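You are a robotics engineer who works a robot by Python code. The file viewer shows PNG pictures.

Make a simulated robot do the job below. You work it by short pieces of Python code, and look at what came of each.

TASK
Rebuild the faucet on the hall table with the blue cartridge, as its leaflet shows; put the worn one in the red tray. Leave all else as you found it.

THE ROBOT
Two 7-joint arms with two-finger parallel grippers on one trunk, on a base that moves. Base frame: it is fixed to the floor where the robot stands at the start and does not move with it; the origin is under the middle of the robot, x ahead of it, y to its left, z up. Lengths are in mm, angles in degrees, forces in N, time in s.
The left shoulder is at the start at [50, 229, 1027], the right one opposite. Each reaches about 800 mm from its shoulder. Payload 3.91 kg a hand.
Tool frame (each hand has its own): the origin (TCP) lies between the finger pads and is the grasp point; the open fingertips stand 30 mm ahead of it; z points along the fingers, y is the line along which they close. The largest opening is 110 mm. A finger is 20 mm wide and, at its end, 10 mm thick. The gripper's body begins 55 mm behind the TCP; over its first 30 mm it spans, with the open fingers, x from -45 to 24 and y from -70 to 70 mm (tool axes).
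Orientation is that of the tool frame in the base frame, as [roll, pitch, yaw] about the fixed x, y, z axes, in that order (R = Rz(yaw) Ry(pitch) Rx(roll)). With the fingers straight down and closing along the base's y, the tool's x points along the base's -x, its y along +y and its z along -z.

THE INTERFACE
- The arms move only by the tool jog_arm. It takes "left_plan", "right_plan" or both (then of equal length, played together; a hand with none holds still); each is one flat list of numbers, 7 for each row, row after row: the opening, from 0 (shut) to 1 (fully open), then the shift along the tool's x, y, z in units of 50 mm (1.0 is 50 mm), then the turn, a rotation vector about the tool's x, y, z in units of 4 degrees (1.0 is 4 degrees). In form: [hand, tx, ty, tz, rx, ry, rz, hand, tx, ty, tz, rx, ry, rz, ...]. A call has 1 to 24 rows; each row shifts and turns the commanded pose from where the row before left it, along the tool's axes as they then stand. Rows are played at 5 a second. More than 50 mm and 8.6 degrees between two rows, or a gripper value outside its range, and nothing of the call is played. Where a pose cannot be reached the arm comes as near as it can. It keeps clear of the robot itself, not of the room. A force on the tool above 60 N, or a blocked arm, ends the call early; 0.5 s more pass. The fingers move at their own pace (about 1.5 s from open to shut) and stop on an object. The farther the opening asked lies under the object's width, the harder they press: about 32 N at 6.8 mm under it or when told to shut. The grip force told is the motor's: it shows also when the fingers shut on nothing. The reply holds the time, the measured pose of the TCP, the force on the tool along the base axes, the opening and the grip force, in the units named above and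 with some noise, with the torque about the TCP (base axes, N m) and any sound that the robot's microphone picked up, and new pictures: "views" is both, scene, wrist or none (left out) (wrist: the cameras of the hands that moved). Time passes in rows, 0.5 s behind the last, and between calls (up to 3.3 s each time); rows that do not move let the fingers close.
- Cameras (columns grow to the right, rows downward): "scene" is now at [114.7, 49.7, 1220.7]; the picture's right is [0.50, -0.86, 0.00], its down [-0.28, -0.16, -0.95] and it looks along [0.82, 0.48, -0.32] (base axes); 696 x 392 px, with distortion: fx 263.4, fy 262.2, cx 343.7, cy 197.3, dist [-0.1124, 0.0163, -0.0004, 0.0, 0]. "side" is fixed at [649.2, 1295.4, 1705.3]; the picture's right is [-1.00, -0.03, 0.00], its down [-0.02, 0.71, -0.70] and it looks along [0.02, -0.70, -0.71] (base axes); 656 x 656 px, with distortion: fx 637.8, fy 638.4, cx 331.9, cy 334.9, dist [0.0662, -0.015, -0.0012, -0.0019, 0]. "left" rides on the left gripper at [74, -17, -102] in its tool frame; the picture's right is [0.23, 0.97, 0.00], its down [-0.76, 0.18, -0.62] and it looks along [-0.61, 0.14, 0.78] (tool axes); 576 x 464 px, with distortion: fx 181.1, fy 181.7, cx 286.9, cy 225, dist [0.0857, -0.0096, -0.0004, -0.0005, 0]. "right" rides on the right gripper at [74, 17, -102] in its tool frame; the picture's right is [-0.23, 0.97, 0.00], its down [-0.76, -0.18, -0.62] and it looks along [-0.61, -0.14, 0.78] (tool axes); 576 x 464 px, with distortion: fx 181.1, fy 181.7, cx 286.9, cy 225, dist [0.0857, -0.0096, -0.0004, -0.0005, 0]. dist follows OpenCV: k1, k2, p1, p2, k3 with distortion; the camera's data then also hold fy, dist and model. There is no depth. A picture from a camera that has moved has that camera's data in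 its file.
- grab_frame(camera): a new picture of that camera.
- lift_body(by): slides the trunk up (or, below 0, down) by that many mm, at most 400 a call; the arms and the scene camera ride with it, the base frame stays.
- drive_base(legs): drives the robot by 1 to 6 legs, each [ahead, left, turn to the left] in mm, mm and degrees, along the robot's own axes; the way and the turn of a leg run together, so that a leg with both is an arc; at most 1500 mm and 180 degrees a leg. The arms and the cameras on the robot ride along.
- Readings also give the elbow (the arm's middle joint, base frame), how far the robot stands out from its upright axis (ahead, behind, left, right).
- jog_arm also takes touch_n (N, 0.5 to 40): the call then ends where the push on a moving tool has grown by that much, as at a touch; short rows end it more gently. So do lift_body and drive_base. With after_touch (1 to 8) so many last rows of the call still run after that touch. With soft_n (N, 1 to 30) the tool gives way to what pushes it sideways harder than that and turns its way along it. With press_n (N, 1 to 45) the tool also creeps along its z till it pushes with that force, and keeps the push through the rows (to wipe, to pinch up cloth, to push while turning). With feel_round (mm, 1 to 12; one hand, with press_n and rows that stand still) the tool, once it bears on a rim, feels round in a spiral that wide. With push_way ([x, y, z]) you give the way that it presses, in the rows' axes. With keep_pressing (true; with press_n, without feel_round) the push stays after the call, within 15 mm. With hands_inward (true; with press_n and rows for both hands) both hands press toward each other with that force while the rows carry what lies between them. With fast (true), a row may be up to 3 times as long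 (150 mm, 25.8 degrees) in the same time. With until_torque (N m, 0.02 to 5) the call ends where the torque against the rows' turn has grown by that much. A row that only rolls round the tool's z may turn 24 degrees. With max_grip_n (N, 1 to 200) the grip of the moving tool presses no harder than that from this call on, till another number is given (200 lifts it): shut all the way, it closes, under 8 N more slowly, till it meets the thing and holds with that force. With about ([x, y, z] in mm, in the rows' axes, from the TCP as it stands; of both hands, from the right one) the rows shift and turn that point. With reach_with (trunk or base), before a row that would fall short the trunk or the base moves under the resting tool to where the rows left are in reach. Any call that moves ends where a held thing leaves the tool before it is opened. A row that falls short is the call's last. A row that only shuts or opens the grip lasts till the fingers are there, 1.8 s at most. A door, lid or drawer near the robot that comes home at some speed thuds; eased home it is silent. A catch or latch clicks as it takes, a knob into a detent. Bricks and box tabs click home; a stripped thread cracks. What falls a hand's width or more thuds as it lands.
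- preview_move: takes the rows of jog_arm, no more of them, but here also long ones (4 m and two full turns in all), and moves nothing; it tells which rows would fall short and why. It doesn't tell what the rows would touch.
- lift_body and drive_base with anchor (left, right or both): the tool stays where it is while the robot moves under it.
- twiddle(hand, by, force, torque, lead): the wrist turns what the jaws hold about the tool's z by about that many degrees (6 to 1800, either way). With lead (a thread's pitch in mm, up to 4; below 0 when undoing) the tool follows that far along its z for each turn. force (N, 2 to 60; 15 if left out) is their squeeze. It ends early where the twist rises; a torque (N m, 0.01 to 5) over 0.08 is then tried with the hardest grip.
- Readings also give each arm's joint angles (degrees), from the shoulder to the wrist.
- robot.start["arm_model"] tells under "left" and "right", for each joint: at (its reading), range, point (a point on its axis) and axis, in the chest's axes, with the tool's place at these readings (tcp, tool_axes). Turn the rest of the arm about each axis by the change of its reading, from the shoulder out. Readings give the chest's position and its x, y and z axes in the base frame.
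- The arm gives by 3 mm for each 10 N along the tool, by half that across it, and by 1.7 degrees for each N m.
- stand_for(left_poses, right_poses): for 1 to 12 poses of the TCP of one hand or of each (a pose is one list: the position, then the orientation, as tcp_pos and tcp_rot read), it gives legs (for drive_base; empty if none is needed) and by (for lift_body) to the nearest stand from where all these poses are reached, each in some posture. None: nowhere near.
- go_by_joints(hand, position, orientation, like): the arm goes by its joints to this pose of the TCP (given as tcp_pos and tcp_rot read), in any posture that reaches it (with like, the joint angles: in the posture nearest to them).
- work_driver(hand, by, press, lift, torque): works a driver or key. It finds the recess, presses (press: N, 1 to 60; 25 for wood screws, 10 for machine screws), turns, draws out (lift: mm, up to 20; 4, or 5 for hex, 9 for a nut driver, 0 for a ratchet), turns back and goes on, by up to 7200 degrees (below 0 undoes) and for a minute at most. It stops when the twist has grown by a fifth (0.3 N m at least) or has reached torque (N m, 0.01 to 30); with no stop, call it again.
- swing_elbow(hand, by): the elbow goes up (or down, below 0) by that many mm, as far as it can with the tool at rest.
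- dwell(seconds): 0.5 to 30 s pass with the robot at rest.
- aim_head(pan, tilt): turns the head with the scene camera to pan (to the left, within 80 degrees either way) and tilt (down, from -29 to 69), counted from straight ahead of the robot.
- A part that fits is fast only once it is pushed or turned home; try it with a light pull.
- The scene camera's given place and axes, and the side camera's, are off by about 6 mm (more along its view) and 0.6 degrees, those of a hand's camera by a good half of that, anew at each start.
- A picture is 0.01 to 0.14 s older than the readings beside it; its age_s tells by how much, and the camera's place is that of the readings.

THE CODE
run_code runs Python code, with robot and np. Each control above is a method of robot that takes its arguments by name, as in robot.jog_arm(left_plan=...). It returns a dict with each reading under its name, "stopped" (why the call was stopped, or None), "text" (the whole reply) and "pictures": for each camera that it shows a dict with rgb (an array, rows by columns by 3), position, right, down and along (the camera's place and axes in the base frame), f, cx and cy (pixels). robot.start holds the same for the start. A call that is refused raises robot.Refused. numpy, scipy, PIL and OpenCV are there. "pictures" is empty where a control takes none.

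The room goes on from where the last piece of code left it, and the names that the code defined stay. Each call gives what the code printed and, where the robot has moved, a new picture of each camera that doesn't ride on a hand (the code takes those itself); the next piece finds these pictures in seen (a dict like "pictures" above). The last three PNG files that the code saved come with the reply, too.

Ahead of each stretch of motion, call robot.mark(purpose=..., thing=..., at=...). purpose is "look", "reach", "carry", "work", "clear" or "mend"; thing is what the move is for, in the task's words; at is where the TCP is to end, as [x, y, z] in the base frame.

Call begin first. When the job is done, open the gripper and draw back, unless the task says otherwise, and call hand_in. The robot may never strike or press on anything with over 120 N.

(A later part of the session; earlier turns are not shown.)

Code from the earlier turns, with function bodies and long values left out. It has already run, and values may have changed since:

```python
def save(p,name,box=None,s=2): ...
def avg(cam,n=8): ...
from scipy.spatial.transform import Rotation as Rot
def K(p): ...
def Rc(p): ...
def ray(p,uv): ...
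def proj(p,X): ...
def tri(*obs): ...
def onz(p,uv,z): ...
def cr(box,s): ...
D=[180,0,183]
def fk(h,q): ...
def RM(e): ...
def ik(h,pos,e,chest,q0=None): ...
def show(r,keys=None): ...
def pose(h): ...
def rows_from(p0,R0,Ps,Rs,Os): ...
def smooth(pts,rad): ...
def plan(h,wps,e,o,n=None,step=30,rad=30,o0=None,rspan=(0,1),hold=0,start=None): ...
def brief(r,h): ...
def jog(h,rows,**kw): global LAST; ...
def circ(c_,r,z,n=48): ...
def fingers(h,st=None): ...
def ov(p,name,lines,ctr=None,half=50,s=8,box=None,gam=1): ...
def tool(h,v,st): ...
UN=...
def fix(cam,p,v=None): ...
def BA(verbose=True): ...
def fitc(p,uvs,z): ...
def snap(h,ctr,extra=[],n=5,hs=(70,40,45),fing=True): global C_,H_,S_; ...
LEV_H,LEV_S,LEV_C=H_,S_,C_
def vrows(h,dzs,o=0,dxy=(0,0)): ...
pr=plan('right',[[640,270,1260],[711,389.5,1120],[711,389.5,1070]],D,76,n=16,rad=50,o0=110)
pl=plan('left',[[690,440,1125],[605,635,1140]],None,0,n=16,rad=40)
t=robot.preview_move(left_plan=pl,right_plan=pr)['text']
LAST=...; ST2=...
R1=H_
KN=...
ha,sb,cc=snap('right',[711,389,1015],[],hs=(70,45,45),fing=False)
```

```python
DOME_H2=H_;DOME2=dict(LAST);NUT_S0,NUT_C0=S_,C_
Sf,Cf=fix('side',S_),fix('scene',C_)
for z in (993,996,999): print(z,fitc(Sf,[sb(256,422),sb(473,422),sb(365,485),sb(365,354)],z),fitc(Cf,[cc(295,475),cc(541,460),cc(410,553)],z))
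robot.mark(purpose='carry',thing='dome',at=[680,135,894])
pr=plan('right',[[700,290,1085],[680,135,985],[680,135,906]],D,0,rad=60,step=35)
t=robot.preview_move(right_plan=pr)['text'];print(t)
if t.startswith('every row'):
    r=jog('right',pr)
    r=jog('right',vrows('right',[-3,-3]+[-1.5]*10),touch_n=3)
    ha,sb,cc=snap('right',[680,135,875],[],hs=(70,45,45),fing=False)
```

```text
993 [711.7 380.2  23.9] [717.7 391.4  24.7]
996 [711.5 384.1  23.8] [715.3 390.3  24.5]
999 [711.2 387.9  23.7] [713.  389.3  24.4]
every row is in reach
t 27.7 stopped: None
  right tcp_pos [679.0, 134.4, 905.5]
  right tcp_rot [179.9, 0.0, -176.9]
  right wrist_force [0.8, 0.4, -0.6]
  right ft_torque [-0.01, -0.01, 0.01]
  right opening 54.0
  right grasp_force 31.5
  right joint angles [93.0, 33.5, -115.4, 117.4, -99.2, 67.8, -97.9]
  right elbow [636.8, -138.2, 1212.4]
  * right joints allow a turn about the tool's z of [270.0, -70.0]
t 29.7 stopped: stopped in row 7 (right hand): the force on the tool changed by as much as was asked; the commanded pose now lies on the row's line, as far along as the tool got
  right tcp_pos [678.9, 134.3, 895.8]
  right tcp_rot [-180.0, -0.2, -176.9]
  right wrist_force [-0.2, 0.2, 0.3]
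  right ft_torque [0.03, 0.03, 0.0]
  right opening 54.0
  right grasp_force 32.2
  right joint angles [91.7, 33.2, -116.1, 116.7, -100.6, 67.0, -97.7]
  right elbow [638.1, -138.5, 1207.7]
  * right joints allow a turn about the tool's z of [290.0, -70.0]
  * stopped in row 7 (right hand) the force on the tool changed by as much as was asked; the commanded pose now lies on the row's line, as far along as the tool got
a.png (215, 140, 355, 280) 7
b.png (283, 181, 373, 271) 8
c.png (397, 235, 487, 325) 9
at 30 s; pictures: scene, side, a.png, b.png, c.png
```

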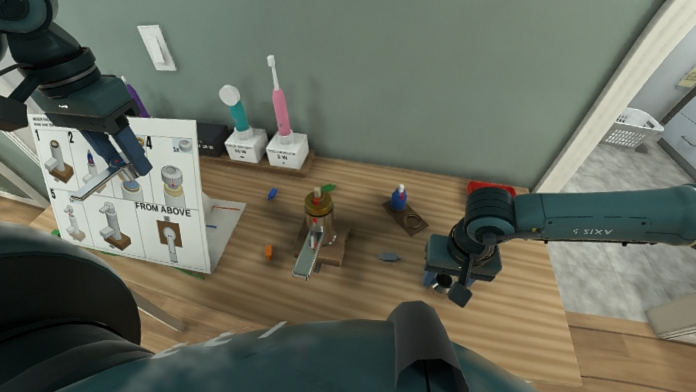

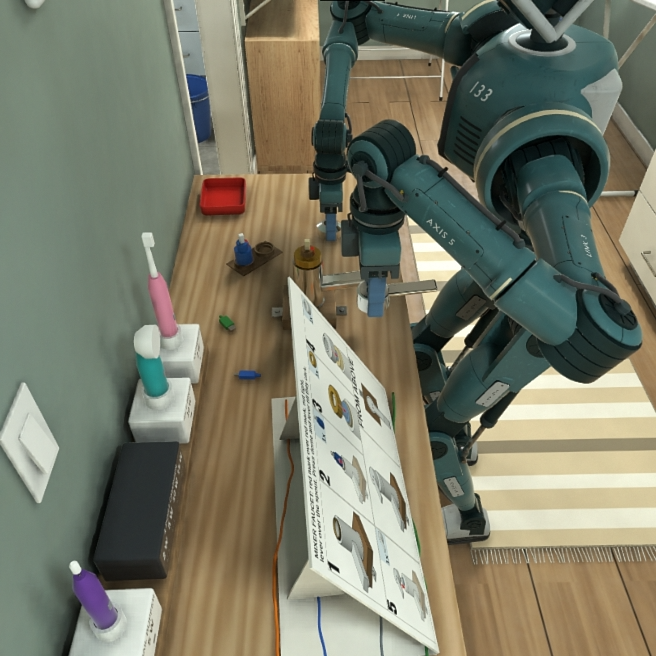

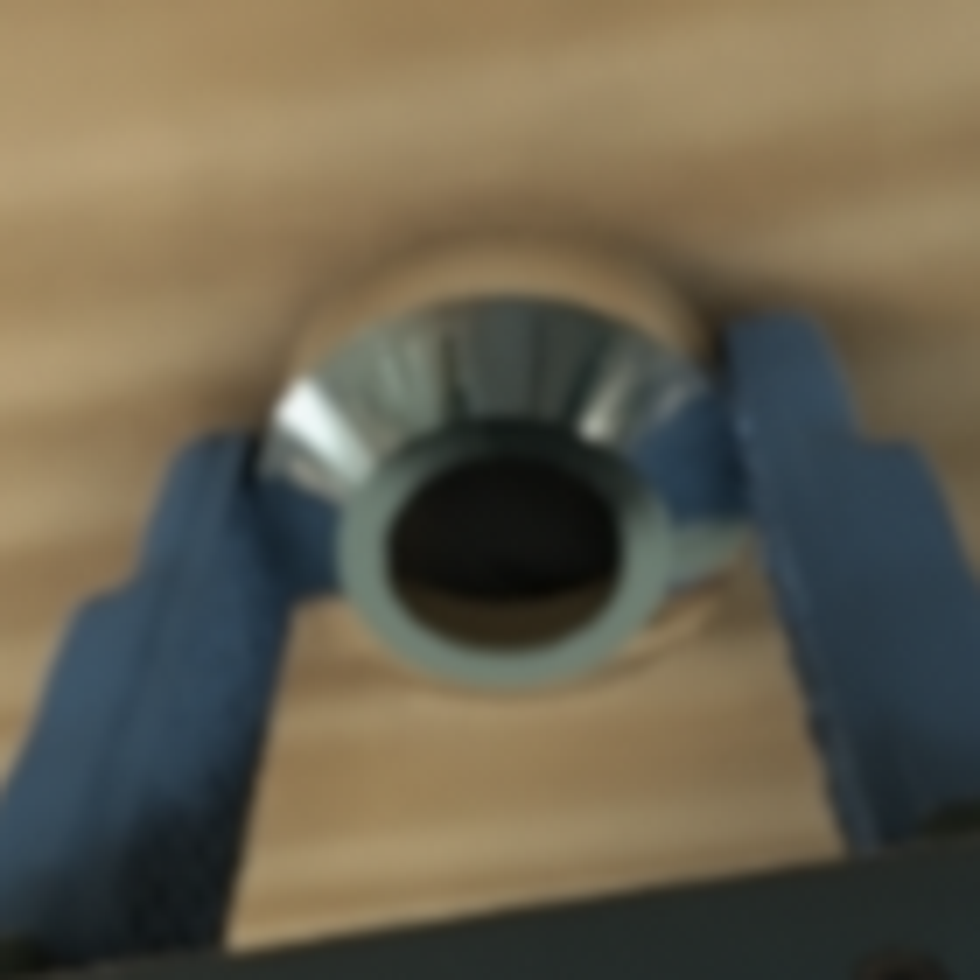

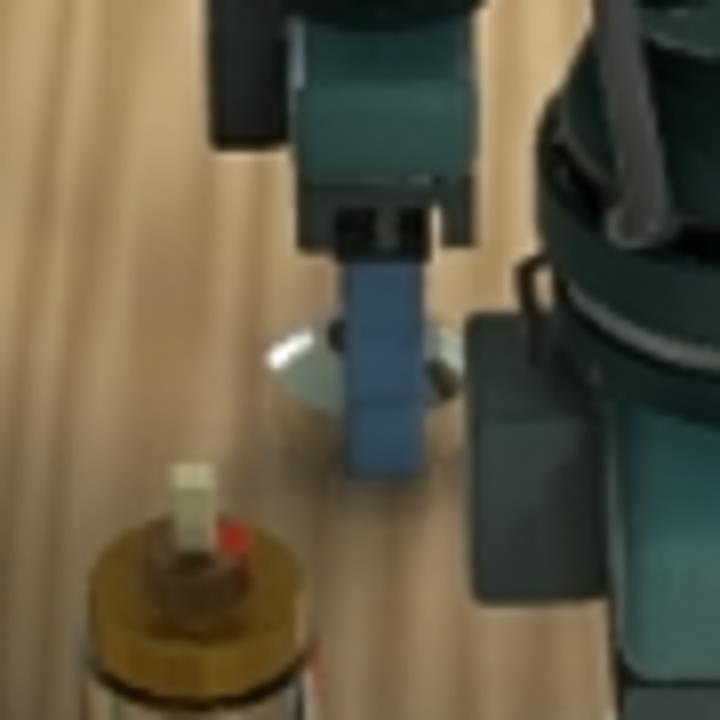

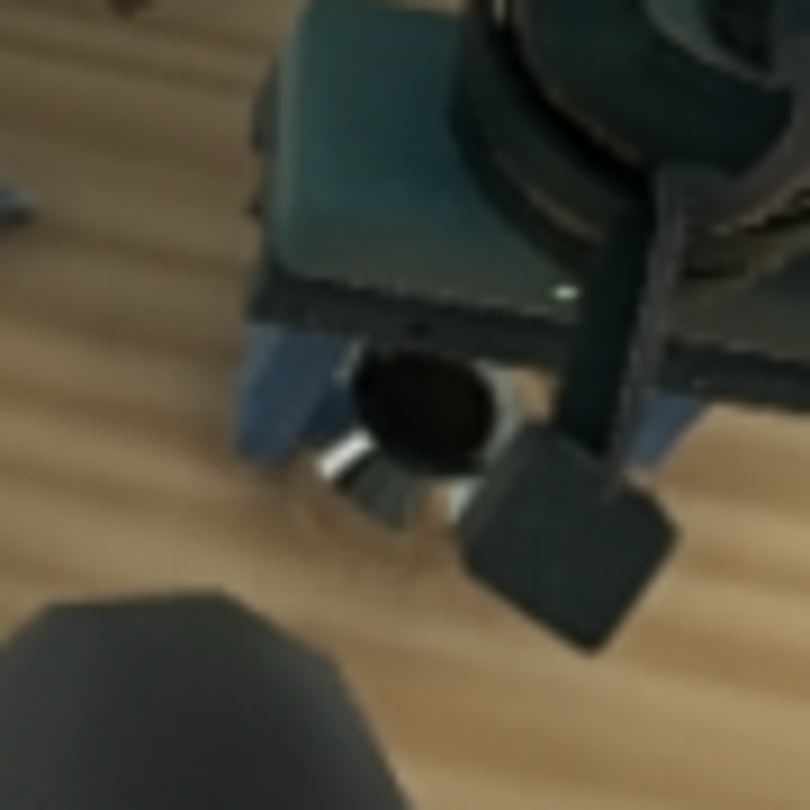

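```python
DOME_T=dict(LAST);DOME_TH=H_;NUT_S1,NUT_C1=avg('side',12),avg('scene',12)
AX=np.array([711.4,389.3])
robot.mark(purpose='clear',thing='dome',at=[679,134,940])
r=jog('right',[68/110,0,0,0,0,0,0]*2+vrows('right',[6,14,24],68))
robot.mark(purpose='reach',thing='nut',at=[*AX,1016.5])
r=jog('right',plan('right',[[683,170,1020],[705,330,1085],[*AX,1085],[*AX,1030]],D,68,rad=50,step=38))
ha,sb,cc=snap('right',[*AX,1000],[circ(AX,24,1000.5),circ(AX,26,980)])
```

```text
t 31.3 stopped: None
  right tcp_pos [677.4, 134.1, 940.5]
  right tcp_rot [-180.0, -0.1, -176.9]
  right wrist_force [-0.5, 1.3, 0.0]
  right ft_torque [0.01, 0.0, 0.01]
  right opening 67.9
  right grasp_force 0.0
  right joint angles [96.4, 34.9, -112.5, 119.7, -94.8, 71.1, -98.5]
  right elbow [632.6, -145.2, 1228.2]
  * right joints allow a turn about the tool's z of [270.0, -70.0]
t 34.5 stopped: None
  right tcp_pos [712.8, 390.8, 1027.8]
  right tcp_rot [-179.9, -0.1, -177.3]
  right wrist_force [0.4, 1.1, -0.4]
  right ft_torque [0.03, 0.03, -0.02]
  right opening 67.9
  right grasp_force 0.2
  right joint angles [100.3, -11.3, -99.7, 74.6, -76.9, 81.8, -98.5]
  right elbow [663.2, 99.7, 1257.0]
  * right joints allow a turn about the tool's z of [270.0, -70.0]
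a.png (213, 133, 353, 273) 7
b.png (267, 212, 347, 292) 10
c.png (272, 154, 362, 244) 9
at 34 s; pictures: scene, side, a.png, b.png, c.png
```

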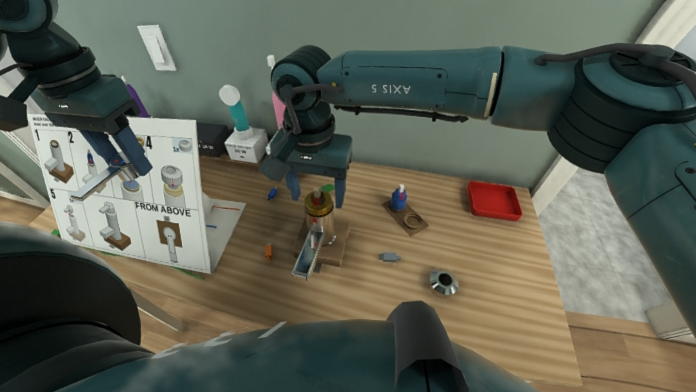

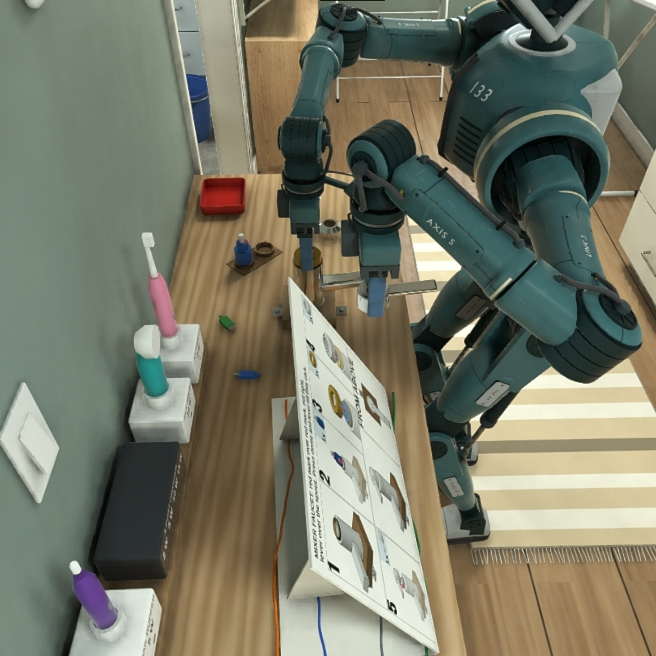

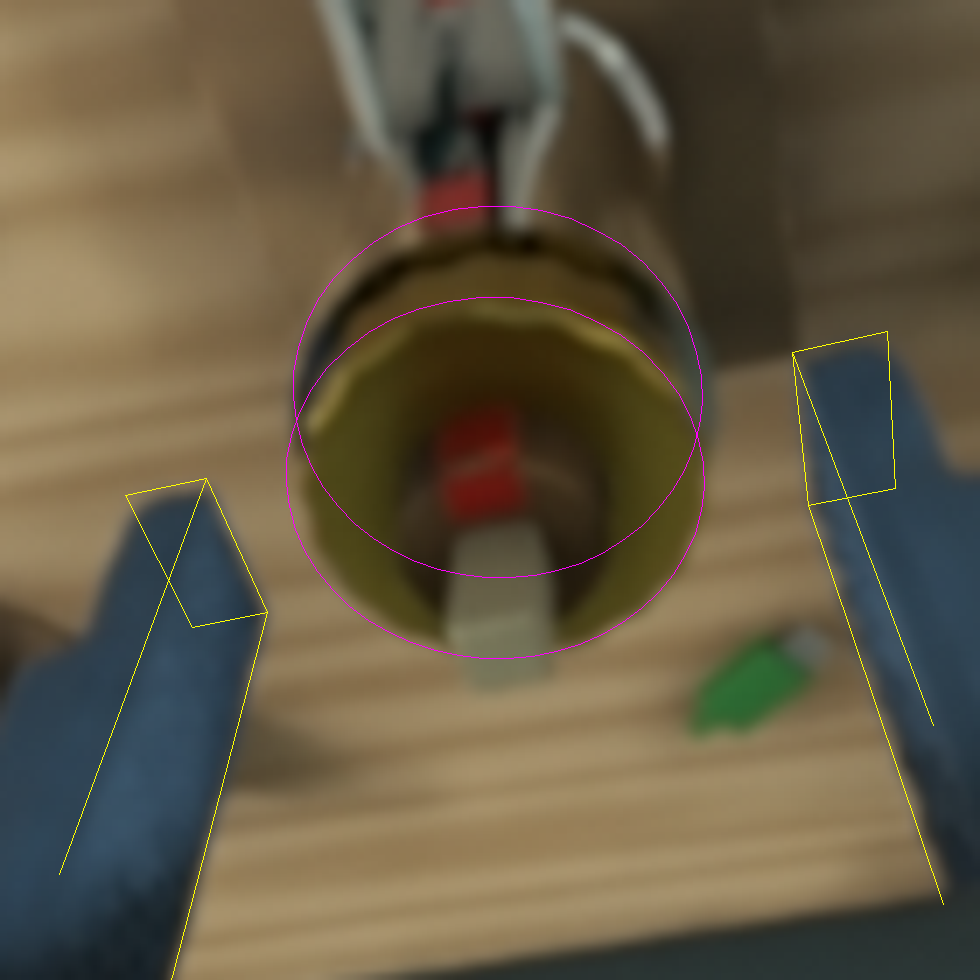

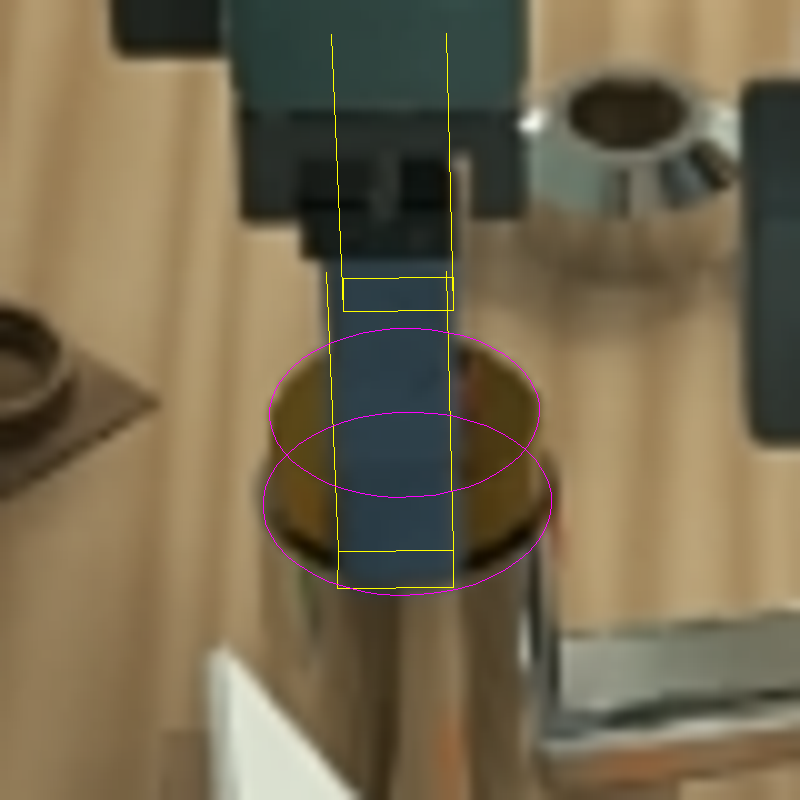

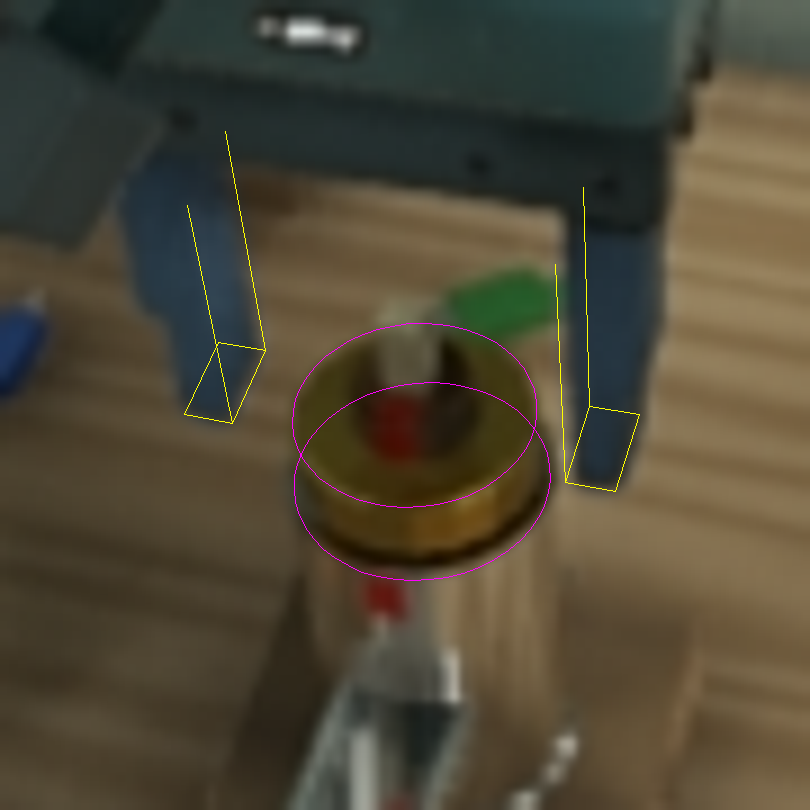

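```python
NUT_H1=H_
r=jog('right',plan('right',[[711.5,389.5,1016.5]],D,60,n=2)+[0,0,0,0,0,0,0]*4)
NUT0=dict(LAST)
ha,sb,cc=snap('right',[*AX,1000],[circ(AX,23.5,1000.5)])
NUT0_H,NUT0_S,NUT0_C=H_,S_,C_
```

```text
t 36.2 stopped: None
  right tcp_pos [712.5, 389.6, 1016.2]
  right tcp_rot [-179.8, -0.2, -176.9]
  right wrist_force [0.3, -0.8, 1.3]
  right ft_torque [0.02, 0.07, 0.03]
  right opening 47.8
  right grasp_force 31.4
  right joint angles [99.3, -11.2, -100.5, 75.2, -77.8, 80.7, -98.6]
  right elbow [665.4, 95.8, 1252.6]
  * left_mean force [-0.02, -0.04, -0.87]
  * right_mean force [0.02, -0.08, 0.12]
  * right joints allow a turn about the tool's z of [280.0, -70.0]
a.png (216, 141, 356, 281) 7
b.png (267, 212, 347, 292) 10
c.png (272, 154, 362, 244) 9
at 36 s; pictures: scene, side, a.png, b.png, c.png
```

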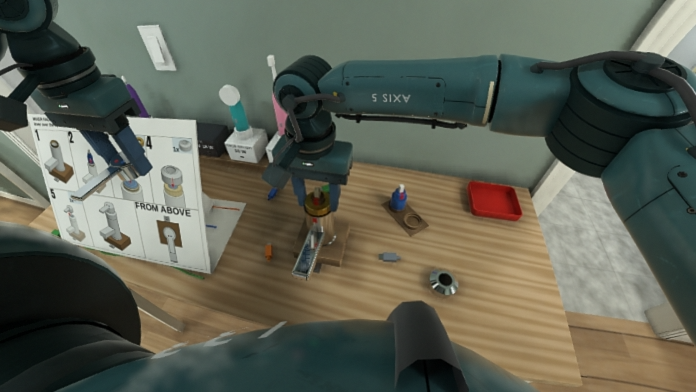

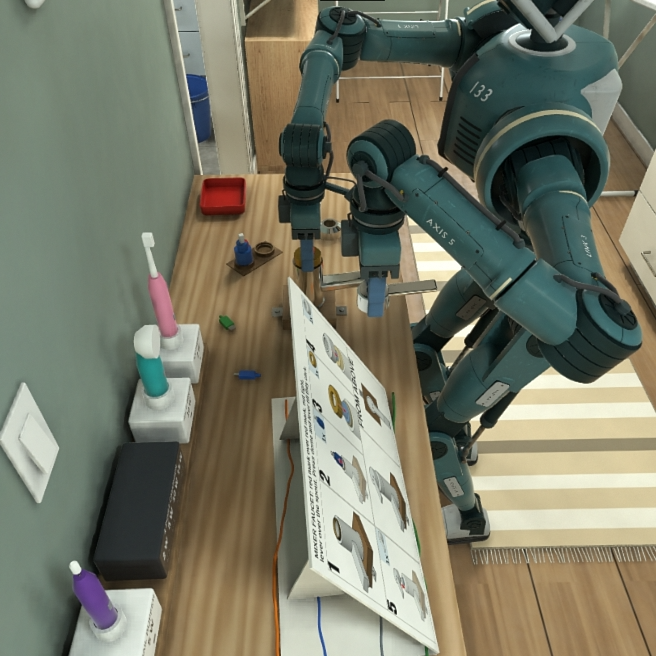

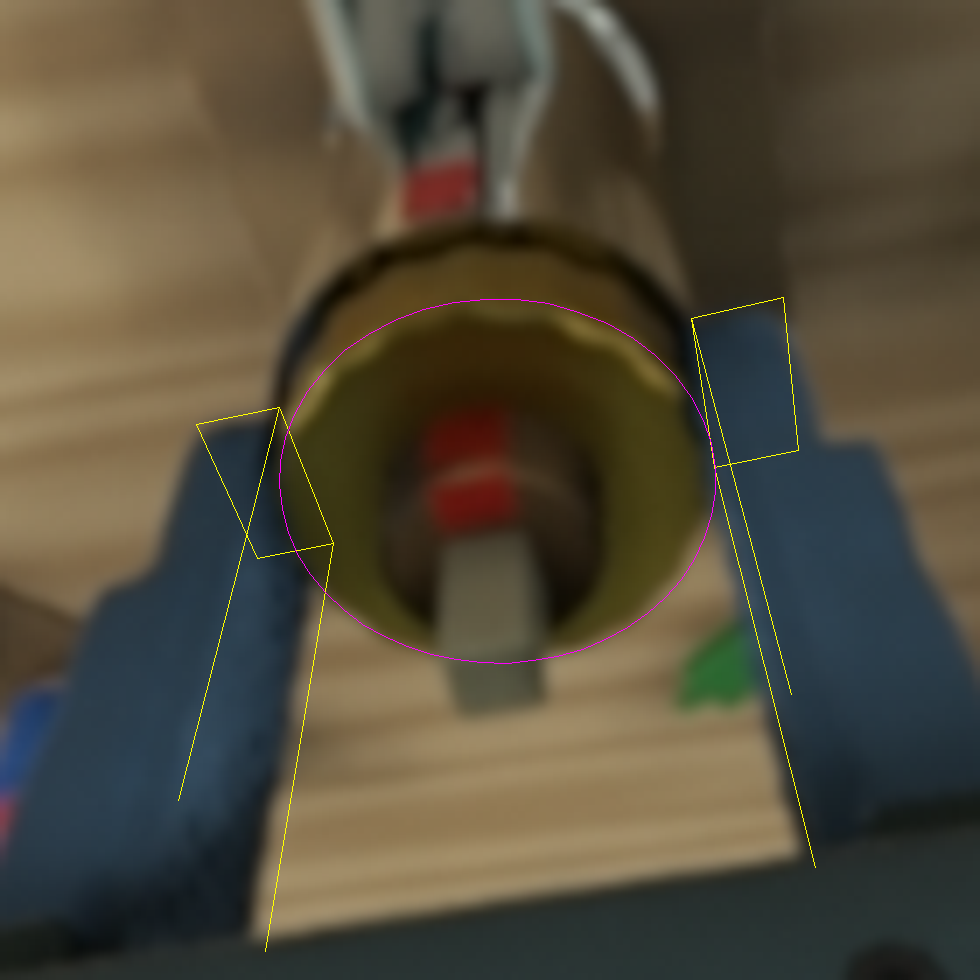

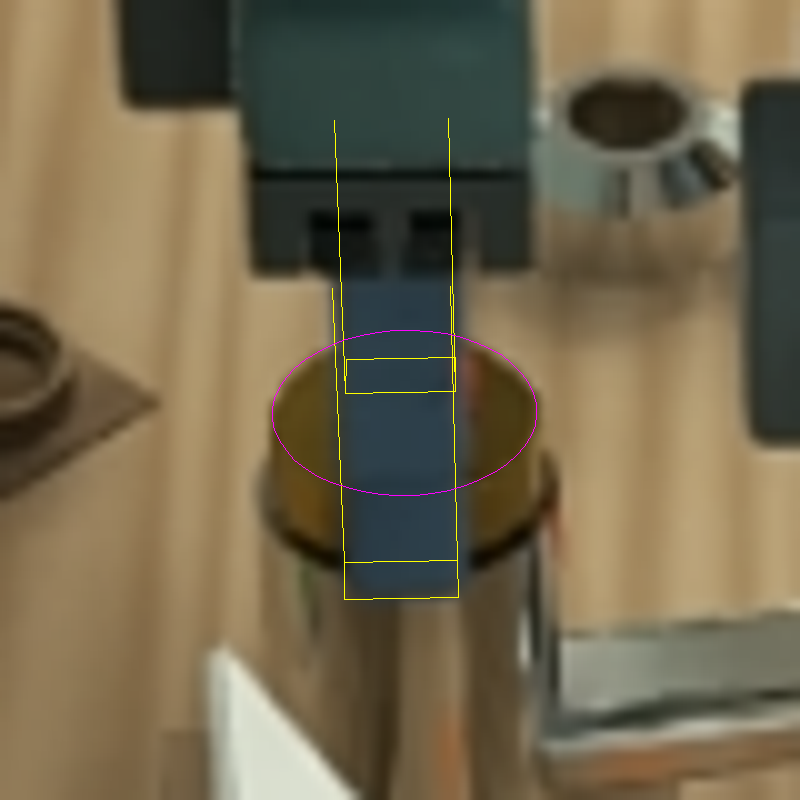

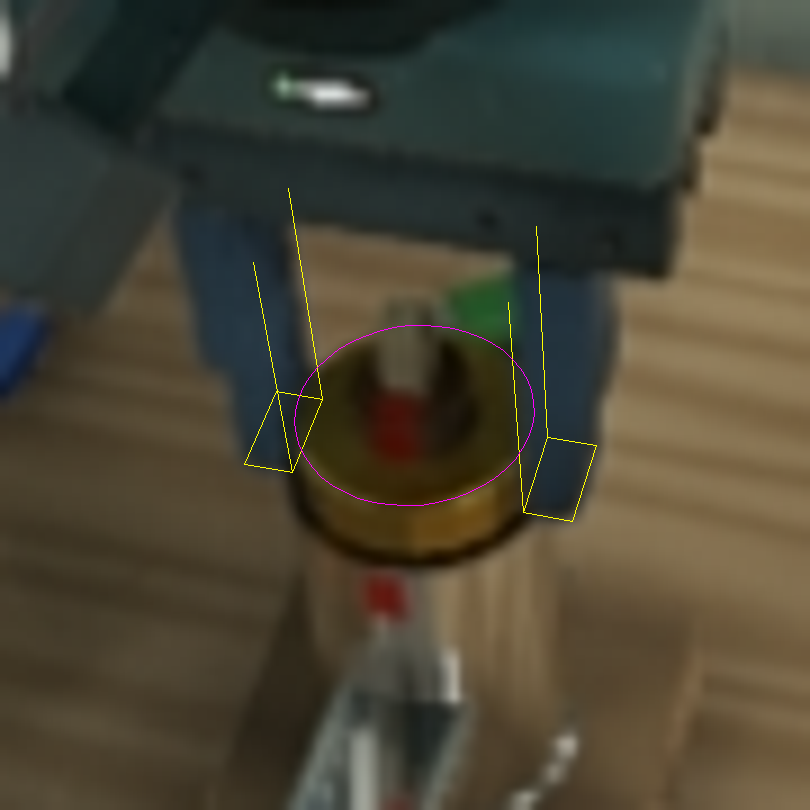

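```python
robot.mark(purpose='work',thing='nut',at=[712,389.5,1022])
r=robot.twiddle(hand='right',by=-1440,force=30,torque=1.5,lead=-2);LAST={**LAST,**r};brief(r,'right');print(r['text'][:700])
ha,sb,cc=snap('right',[*AX,1000],[],fing=False)
```

```text
t 78.3 stopped: it has come off its thread and is still held
  right tcp_pos [712.7, 389.5, 1027.3]
  right tcp_rot [179.3, 0.3, -126.5]
  right wrist_force [-0.5, 0.5, -0.4]
  right ft_torque [0.0, 0.02, 0.02]
  right opening 47.8
  right grasp_force 31.4
  right joint angles [93.0, -9.9, -91.4, 75.3, -86.2, 88.3, -148.3]
  right elbow [669.9, 91.0, 1223.7]
  * fingers rolled -1130.0
  * strokes 7
time: 78.3
left_tcp_pos: [606.3, 634.4, 1141.1]
left_tcp_rot: [179.7, -0.3, -176.7]
left_wrist_force: [0.4, 0.2, -0.7]
left_ft_torque: [0.0, -0.05, -0.01]
left_opening: 44.3
left_grasp_force: 31.4
left_joint angles: [-19.8, 87.5, 48.2, 126.0, 105.7, -114.5, 41.2]
left_elbow: [382.9, 782.0, 1203.9]
right_tcp_pos: [712.7, 389.5, 1027.3]
right_tcp_rot: [179.3, 0.3, -126.5]
right_wrist_force: [-0.5, 0.5, -0.4]
right_ft_torque: [0.0, 0.02, 0.02]
right_opening: 47.8
right_grasp_force: 31.4
right_joint angles: [93.0, -9.9, -91.4, 75.3, -86.2, 88.3, -148.3]
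right_elbow: [669.9, 91.0, 1223.7]
trunk travel left (down, up): [-427.0, 76.0]
robot x, y, heading: [318.9, 244.1, -0.1]
stands out: [455.0, 29
a.png (213, 135, 353, 275) 7
b.png (267, 212, 347, 292) 10
c.png (272, 154, 362, 244) 9
at 78 s; pictures: scene, side, a.png, b.png, c.png
```

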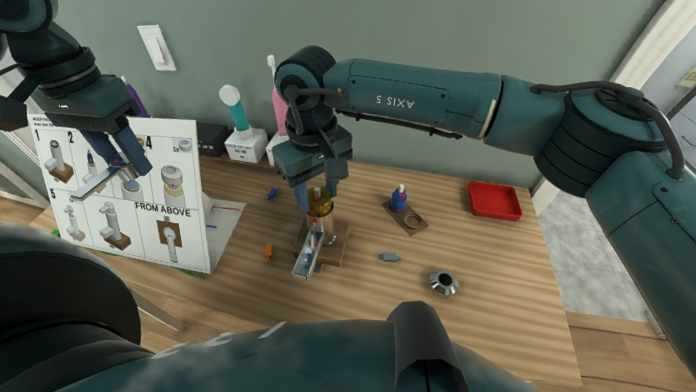

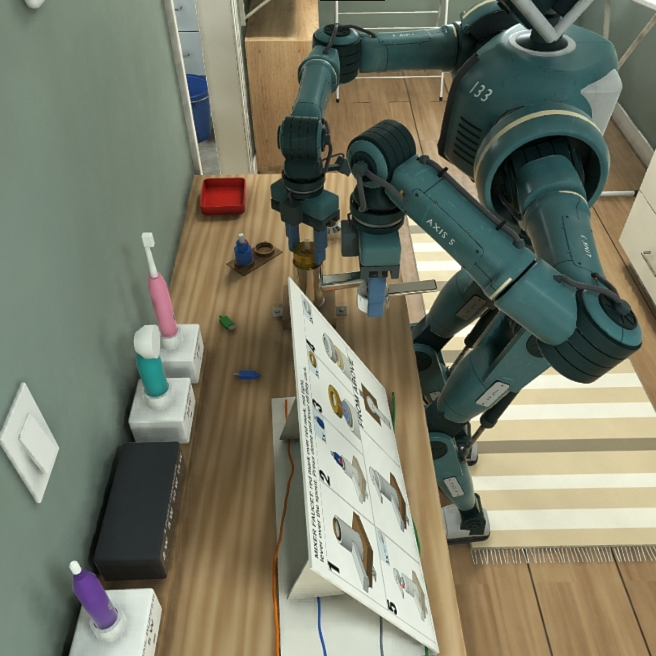

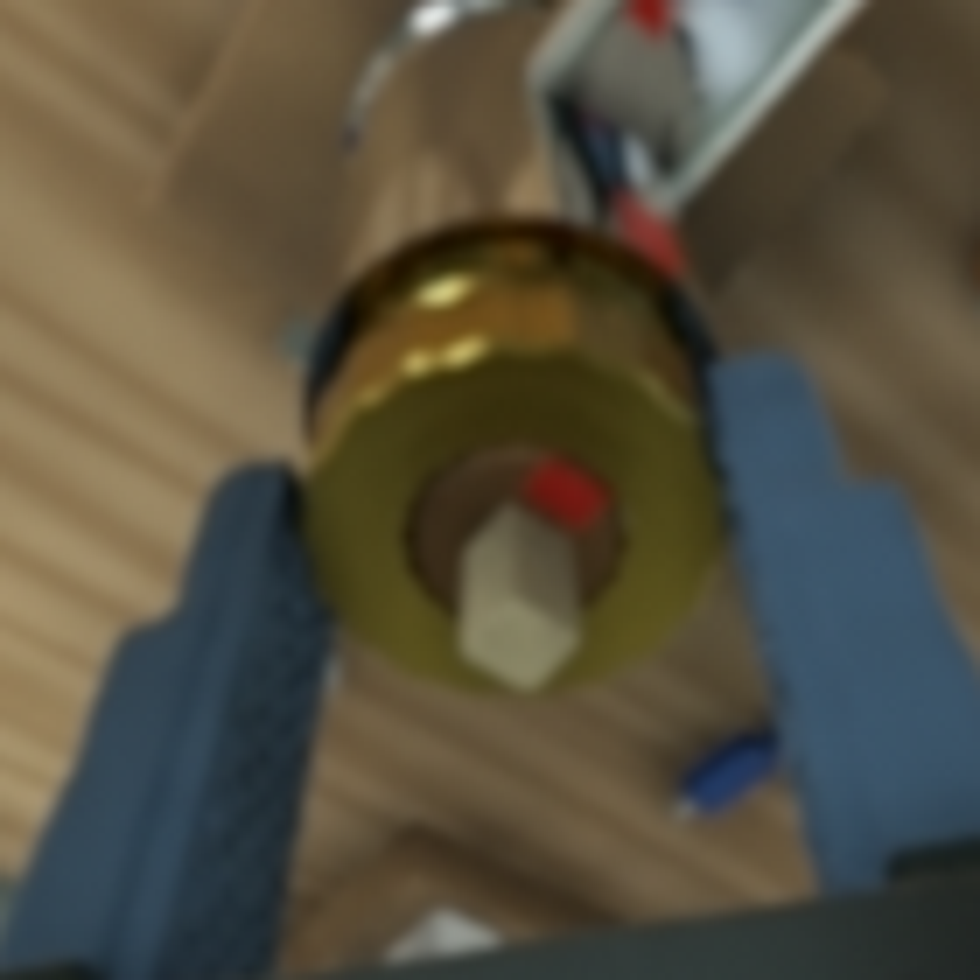

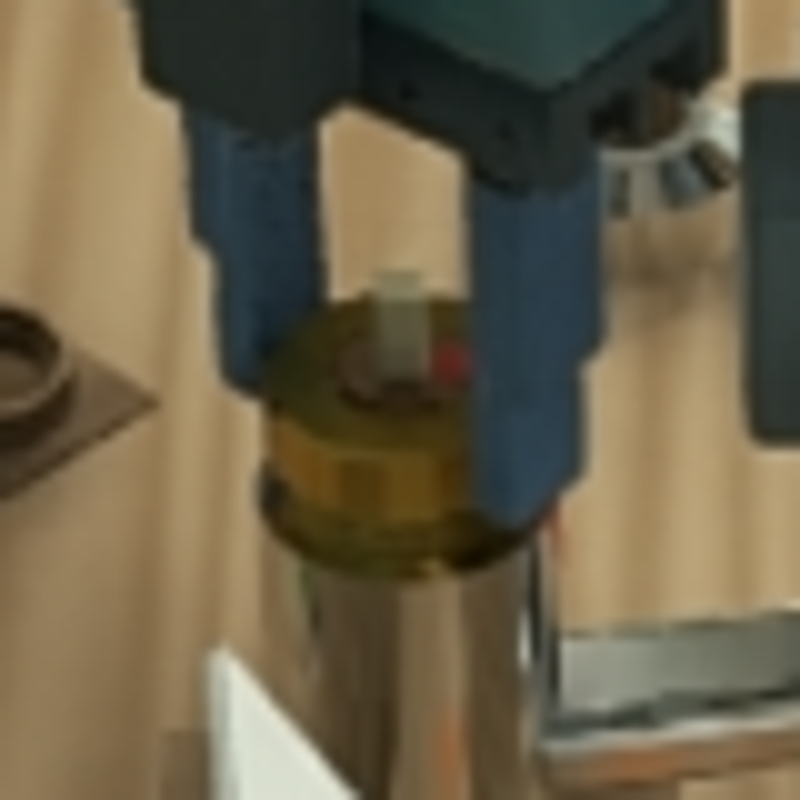

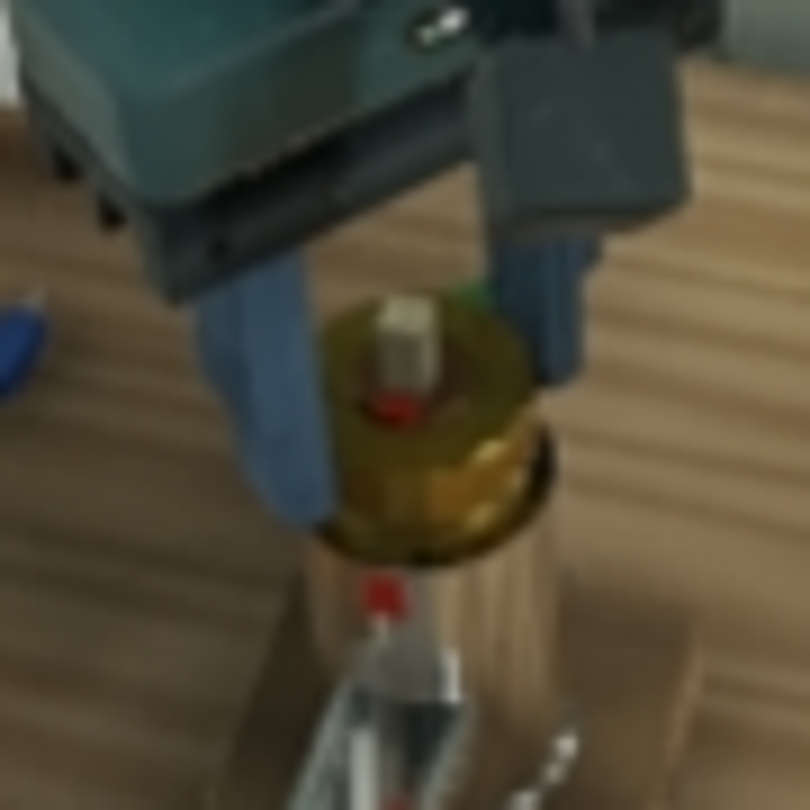

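```python
NUT1=dict(LAST);NUT1_H=H_
robot.mark(purpose='carry',thing='nut',at=[640,235,891])
p0=pose('right')[0]
r=jog('right',vrows('right',[3,6,10,15,18]))
if r['stopped'] is None and r['right_opening']>45:
    WORN_S,WORN_C=avg('side',4),avg('scene',4)
    pr=plan('right',[[685,310,1082],[640,235,1000],[640,235,902]],None,0,rad=50,step=35)
    t=robot.preview_move(right_plan=pr)['text'];print(t)
    if t.startswith('every row'):
        r=jog('right',pr)
        r=jog('right',vrows('right',[-3,-3]+[-1.5]*10),touch_n=3)
H_=avg('right',5);S_=avg('side',12);C_=avg('scene',12)
ha=ov(fix('right',H_),'a.png',[],[640,235,875],70,7);sb=ov(fix('side',S_),'b.png',[],[*AX,1000],30,14,gam=.75);cc=ov(fix('scene',C_),'c.png',[],[*AX,1000],30,14,gam=.75)
```

```text
t 79.8 stopped: None
  right tcp_pos [712.7, 388.1, 1080.6]
  right tcp_rot [179.2, 0.3, -126.6]
  right wrist_force [0.5, -0.6, -0.6]
  right ft_torque [-0.01, -0.02, 0.0]
  right opening 47.8
  right grasp_force 31.1
  right joint angles [97.8, -10.1, -87.1, 74.1, -82.5, 92.9, -148.8]
  right elbow [665.2, 89.5, 1246.9]
  * right joints allow a turn about the tool's z of [330.0, -20.0]
every row is in reach
t 82.6 stopped: None
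  right tcp_pos [638.5, 236.2, 900.4]
  right tcp_rot [179.3, 0.3, -126.4]
  right wrist_force [-0.2, -0.2, 0.2]
  right ft_torque [0.03, -0.01, 0.02]
  right opening 47.8
  right grasp_force 31.6
  right joint angles [80.5, 17.8, -103.2, 113.6, -104.6, 78.4, -135.3]
  right elbow [662.8, -60.4, 1155.8]
  * right joints allow a turn about the tool's z of [320.0, -40.0]
t 84.5 stopped: stopped in row 7 (right hand): the force on the tool changed by as much as was asked; the commanded pose now lies on the row's line, as far along as the tool got
  right tcp_pos [641.1, 235.7, 890.6]
  right tcp_rot [179.3, 0.3, -126.4]
  right wrist_force [0.5, 0.8, 0.4]
  right ft_torque [-0.01, 0.03, 0.0]
  right opening 47.8
  right grasp_force 31.9
  right joint angles [79.6, 17.6, -104.1, 112.6, -105.8, 77.5, -135.6]
  right elbow [663.2, -59.5, 1147.4]
  * right joints allow a turn about the tool's z of [330.0, -40.0]
  * stopped in row 7 (right hand) the force on the tool changed by as much as was asked; the commanded pose now lies on the row's line, as far along as the tool got
a.png (214, 142, 354, 282) 7
b.png (277, 222, 337, 282) 14
c.png (287, 169, 347, 229) 14
at 85 s; pictures: scene, side, a.png, b.png, c.png
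```

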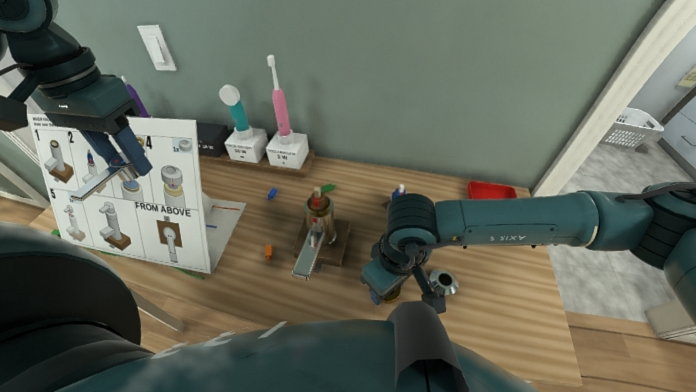

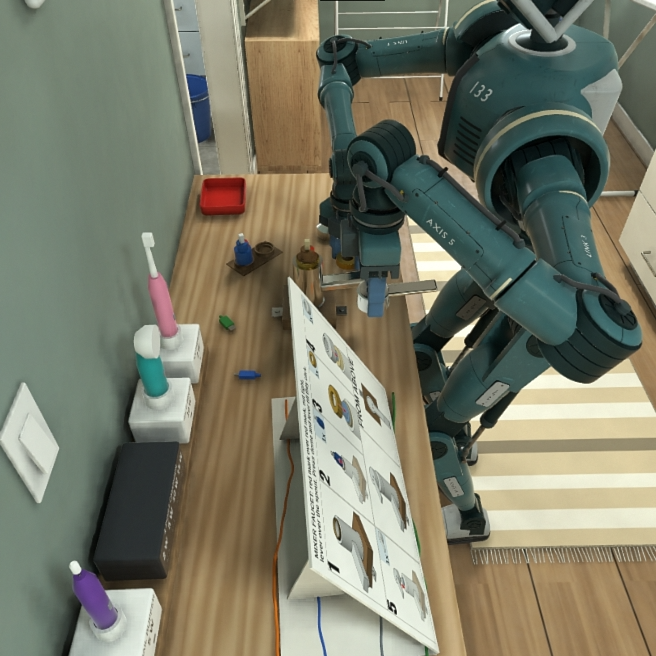

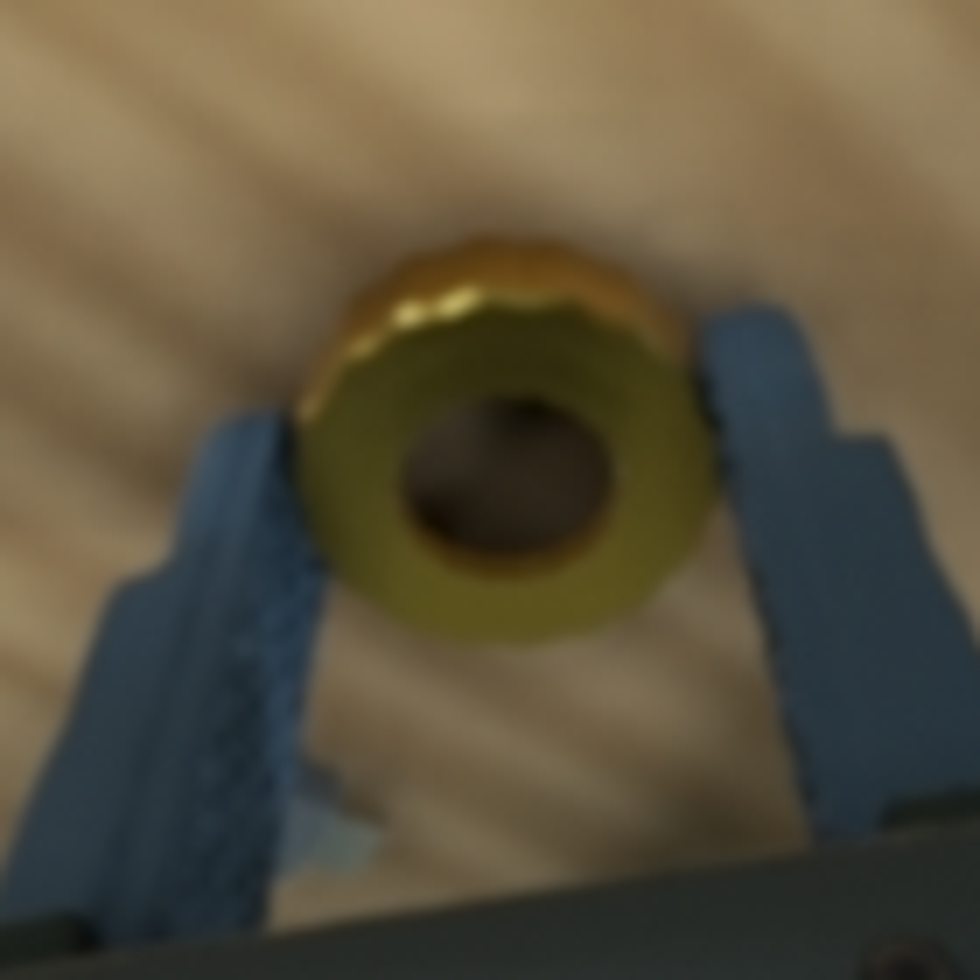

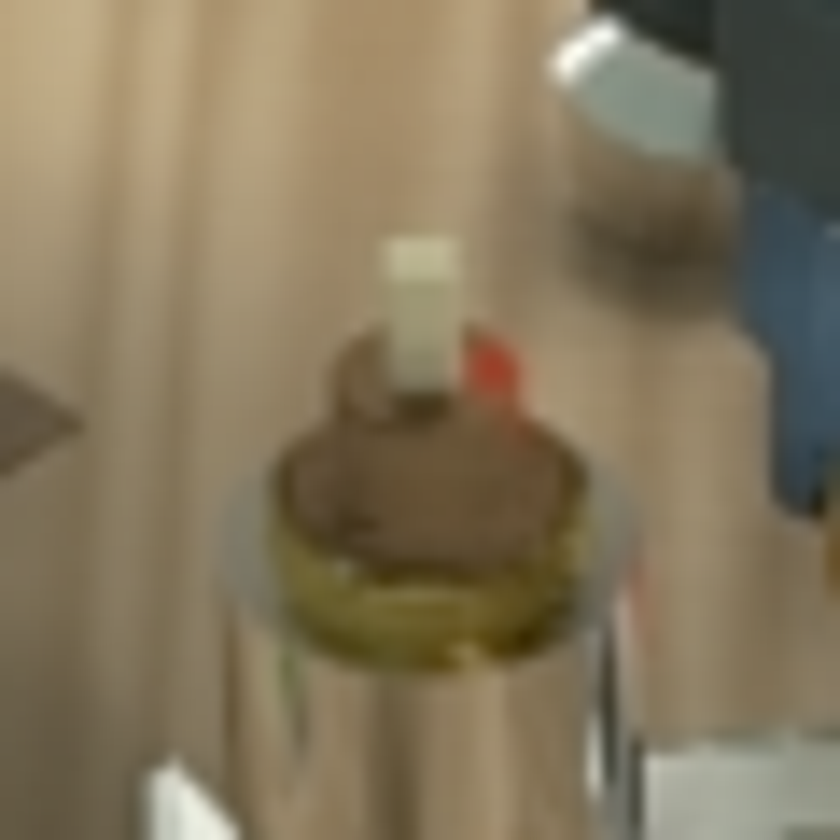

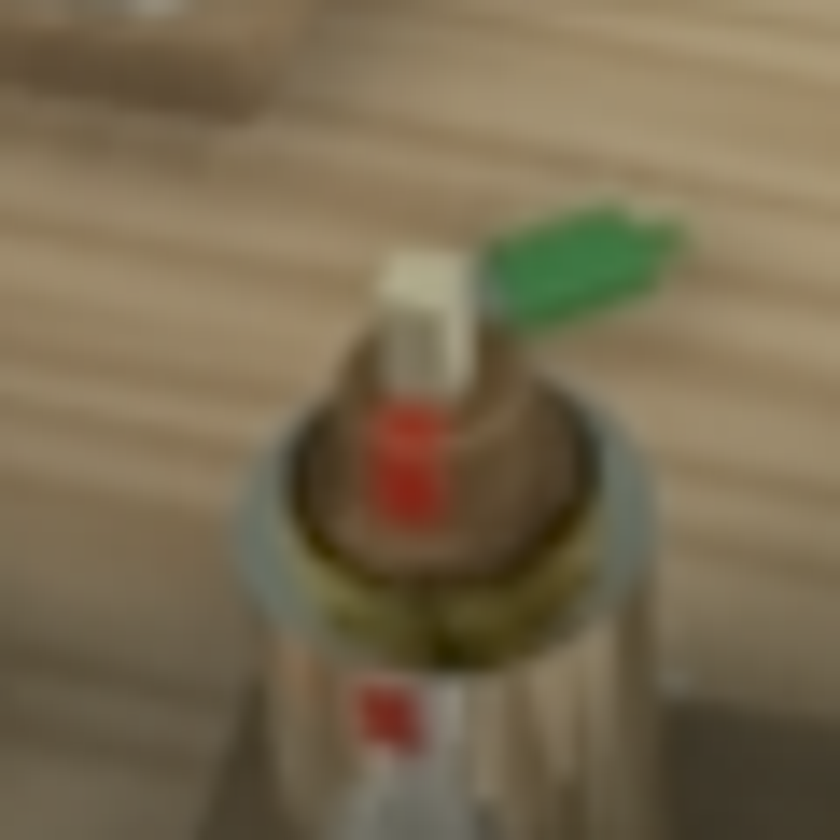

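```python
NUT_T=dict(LAST);NUT_TH=H_;WORN_S,WORN_C=S_,C_
CMD={'right':pose('right'),'left':pose('left')}
def adv(h,rows):
    p,R=CMD[h];p=p.copy()
    for row in np.array(rows).reshape(-1,7):
        p=p+R@row[1:4]*50;R=R@Rot.from_rotvec(np.radians(row[4:]*4)).as_matrix()
    CMD[h]=(p,R)
def cj(h,rows,**kw):
    r=jog(h,rows,**kw)
    if r['stopped'] is None and not any(k in kw for k in('press_n','soft_n')): adv(h,rows)
    else: CMD[h]=pose(h)
    print('  cmd',CMD[h][0].round(1));return r
def cplan(h,*a,**k): return plan(h,*a,start=CMD[h],**k)
def cv(h,dzs,o=0,dxy=(0,0)):
    R=CMD[h][1];out=[]
    for dz in dzs: out+=[o/110]+list(R.T@np.array([dxy[0]/len(dzs),dxy[1]/len(dzs),dz])/50)+[0,0,0]
    return [float(x) for x in out]
AX=np.array([711.8,389.5])
robot.mark(purpose='clear',thing='nut',at=[641,236,925])
r=cj('right',[62/110,0,0,0,0,0,0]*2+cv('right',[5,11,18],62))
robot.mark(purpose='reach',thing='worn cartridge',at=[*AX,1041.5])
r=cj('right',cplan('right',[[655,255,1030],[700,350,1095],[*AX,1092],[*AX,1064]],D,30,rad=45,step=34,o0=62))
ha,sb,cc=snap('right',[*AX,1020],[circ(AX,12,1009)])
WORN_H0=H_;WORN0=dict(LAST)
```

```text
t 86.2 stopped: None
  right tcp_pos [640.1, 235.2, 925.5]
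  right tcp_rot [179.3, 0.4, -126.6]
  right wrist_force [-0.6, -0.3, -0.1]
  right ft_torque [-0.01, -0.01, 0.03]
  right opening 61.8
  right grasp_force 0.1
  right joint angles [82.9, 18.3, -100.9, 115.2, -101.5, 80.4, -135.0]
  right elbow [667.9, -64.4, 1164.9]
  * right joints allow a turn about the tool's z of [320.0, -30.0]
  cmd [641.1 235.7 924.6]
t 89.1 stopped: None
  right tcp_pos [711.4, 390.0, 1065.1]
  right tcp_rot [-179.9, -0.1, -177.2]
  right wrist_force [-0.7, 0.0, -0.4]
  right ft_torque [0.01, 0.07, -0.01]
  right opening 29.8
  right grasp_force 0.1
  right joint angles [96.4, -10.6, -88.3, 74.3, -84.0, 92.4, -97.7]
  right elbow [666.2, 91.8, 1242.0]
  * right joints allow a turn about the tool's z of [270.0, -70.0]
  cmd [ 711.8  389.5 1064. ]
a.png (214, 125, 354, 265) 7
b.png (266, 203, 346, 283) 10
c.png (271, 146, 361, 236) 9
at 89 s; pictures: scene, side, a.png, b.png, c.png
```

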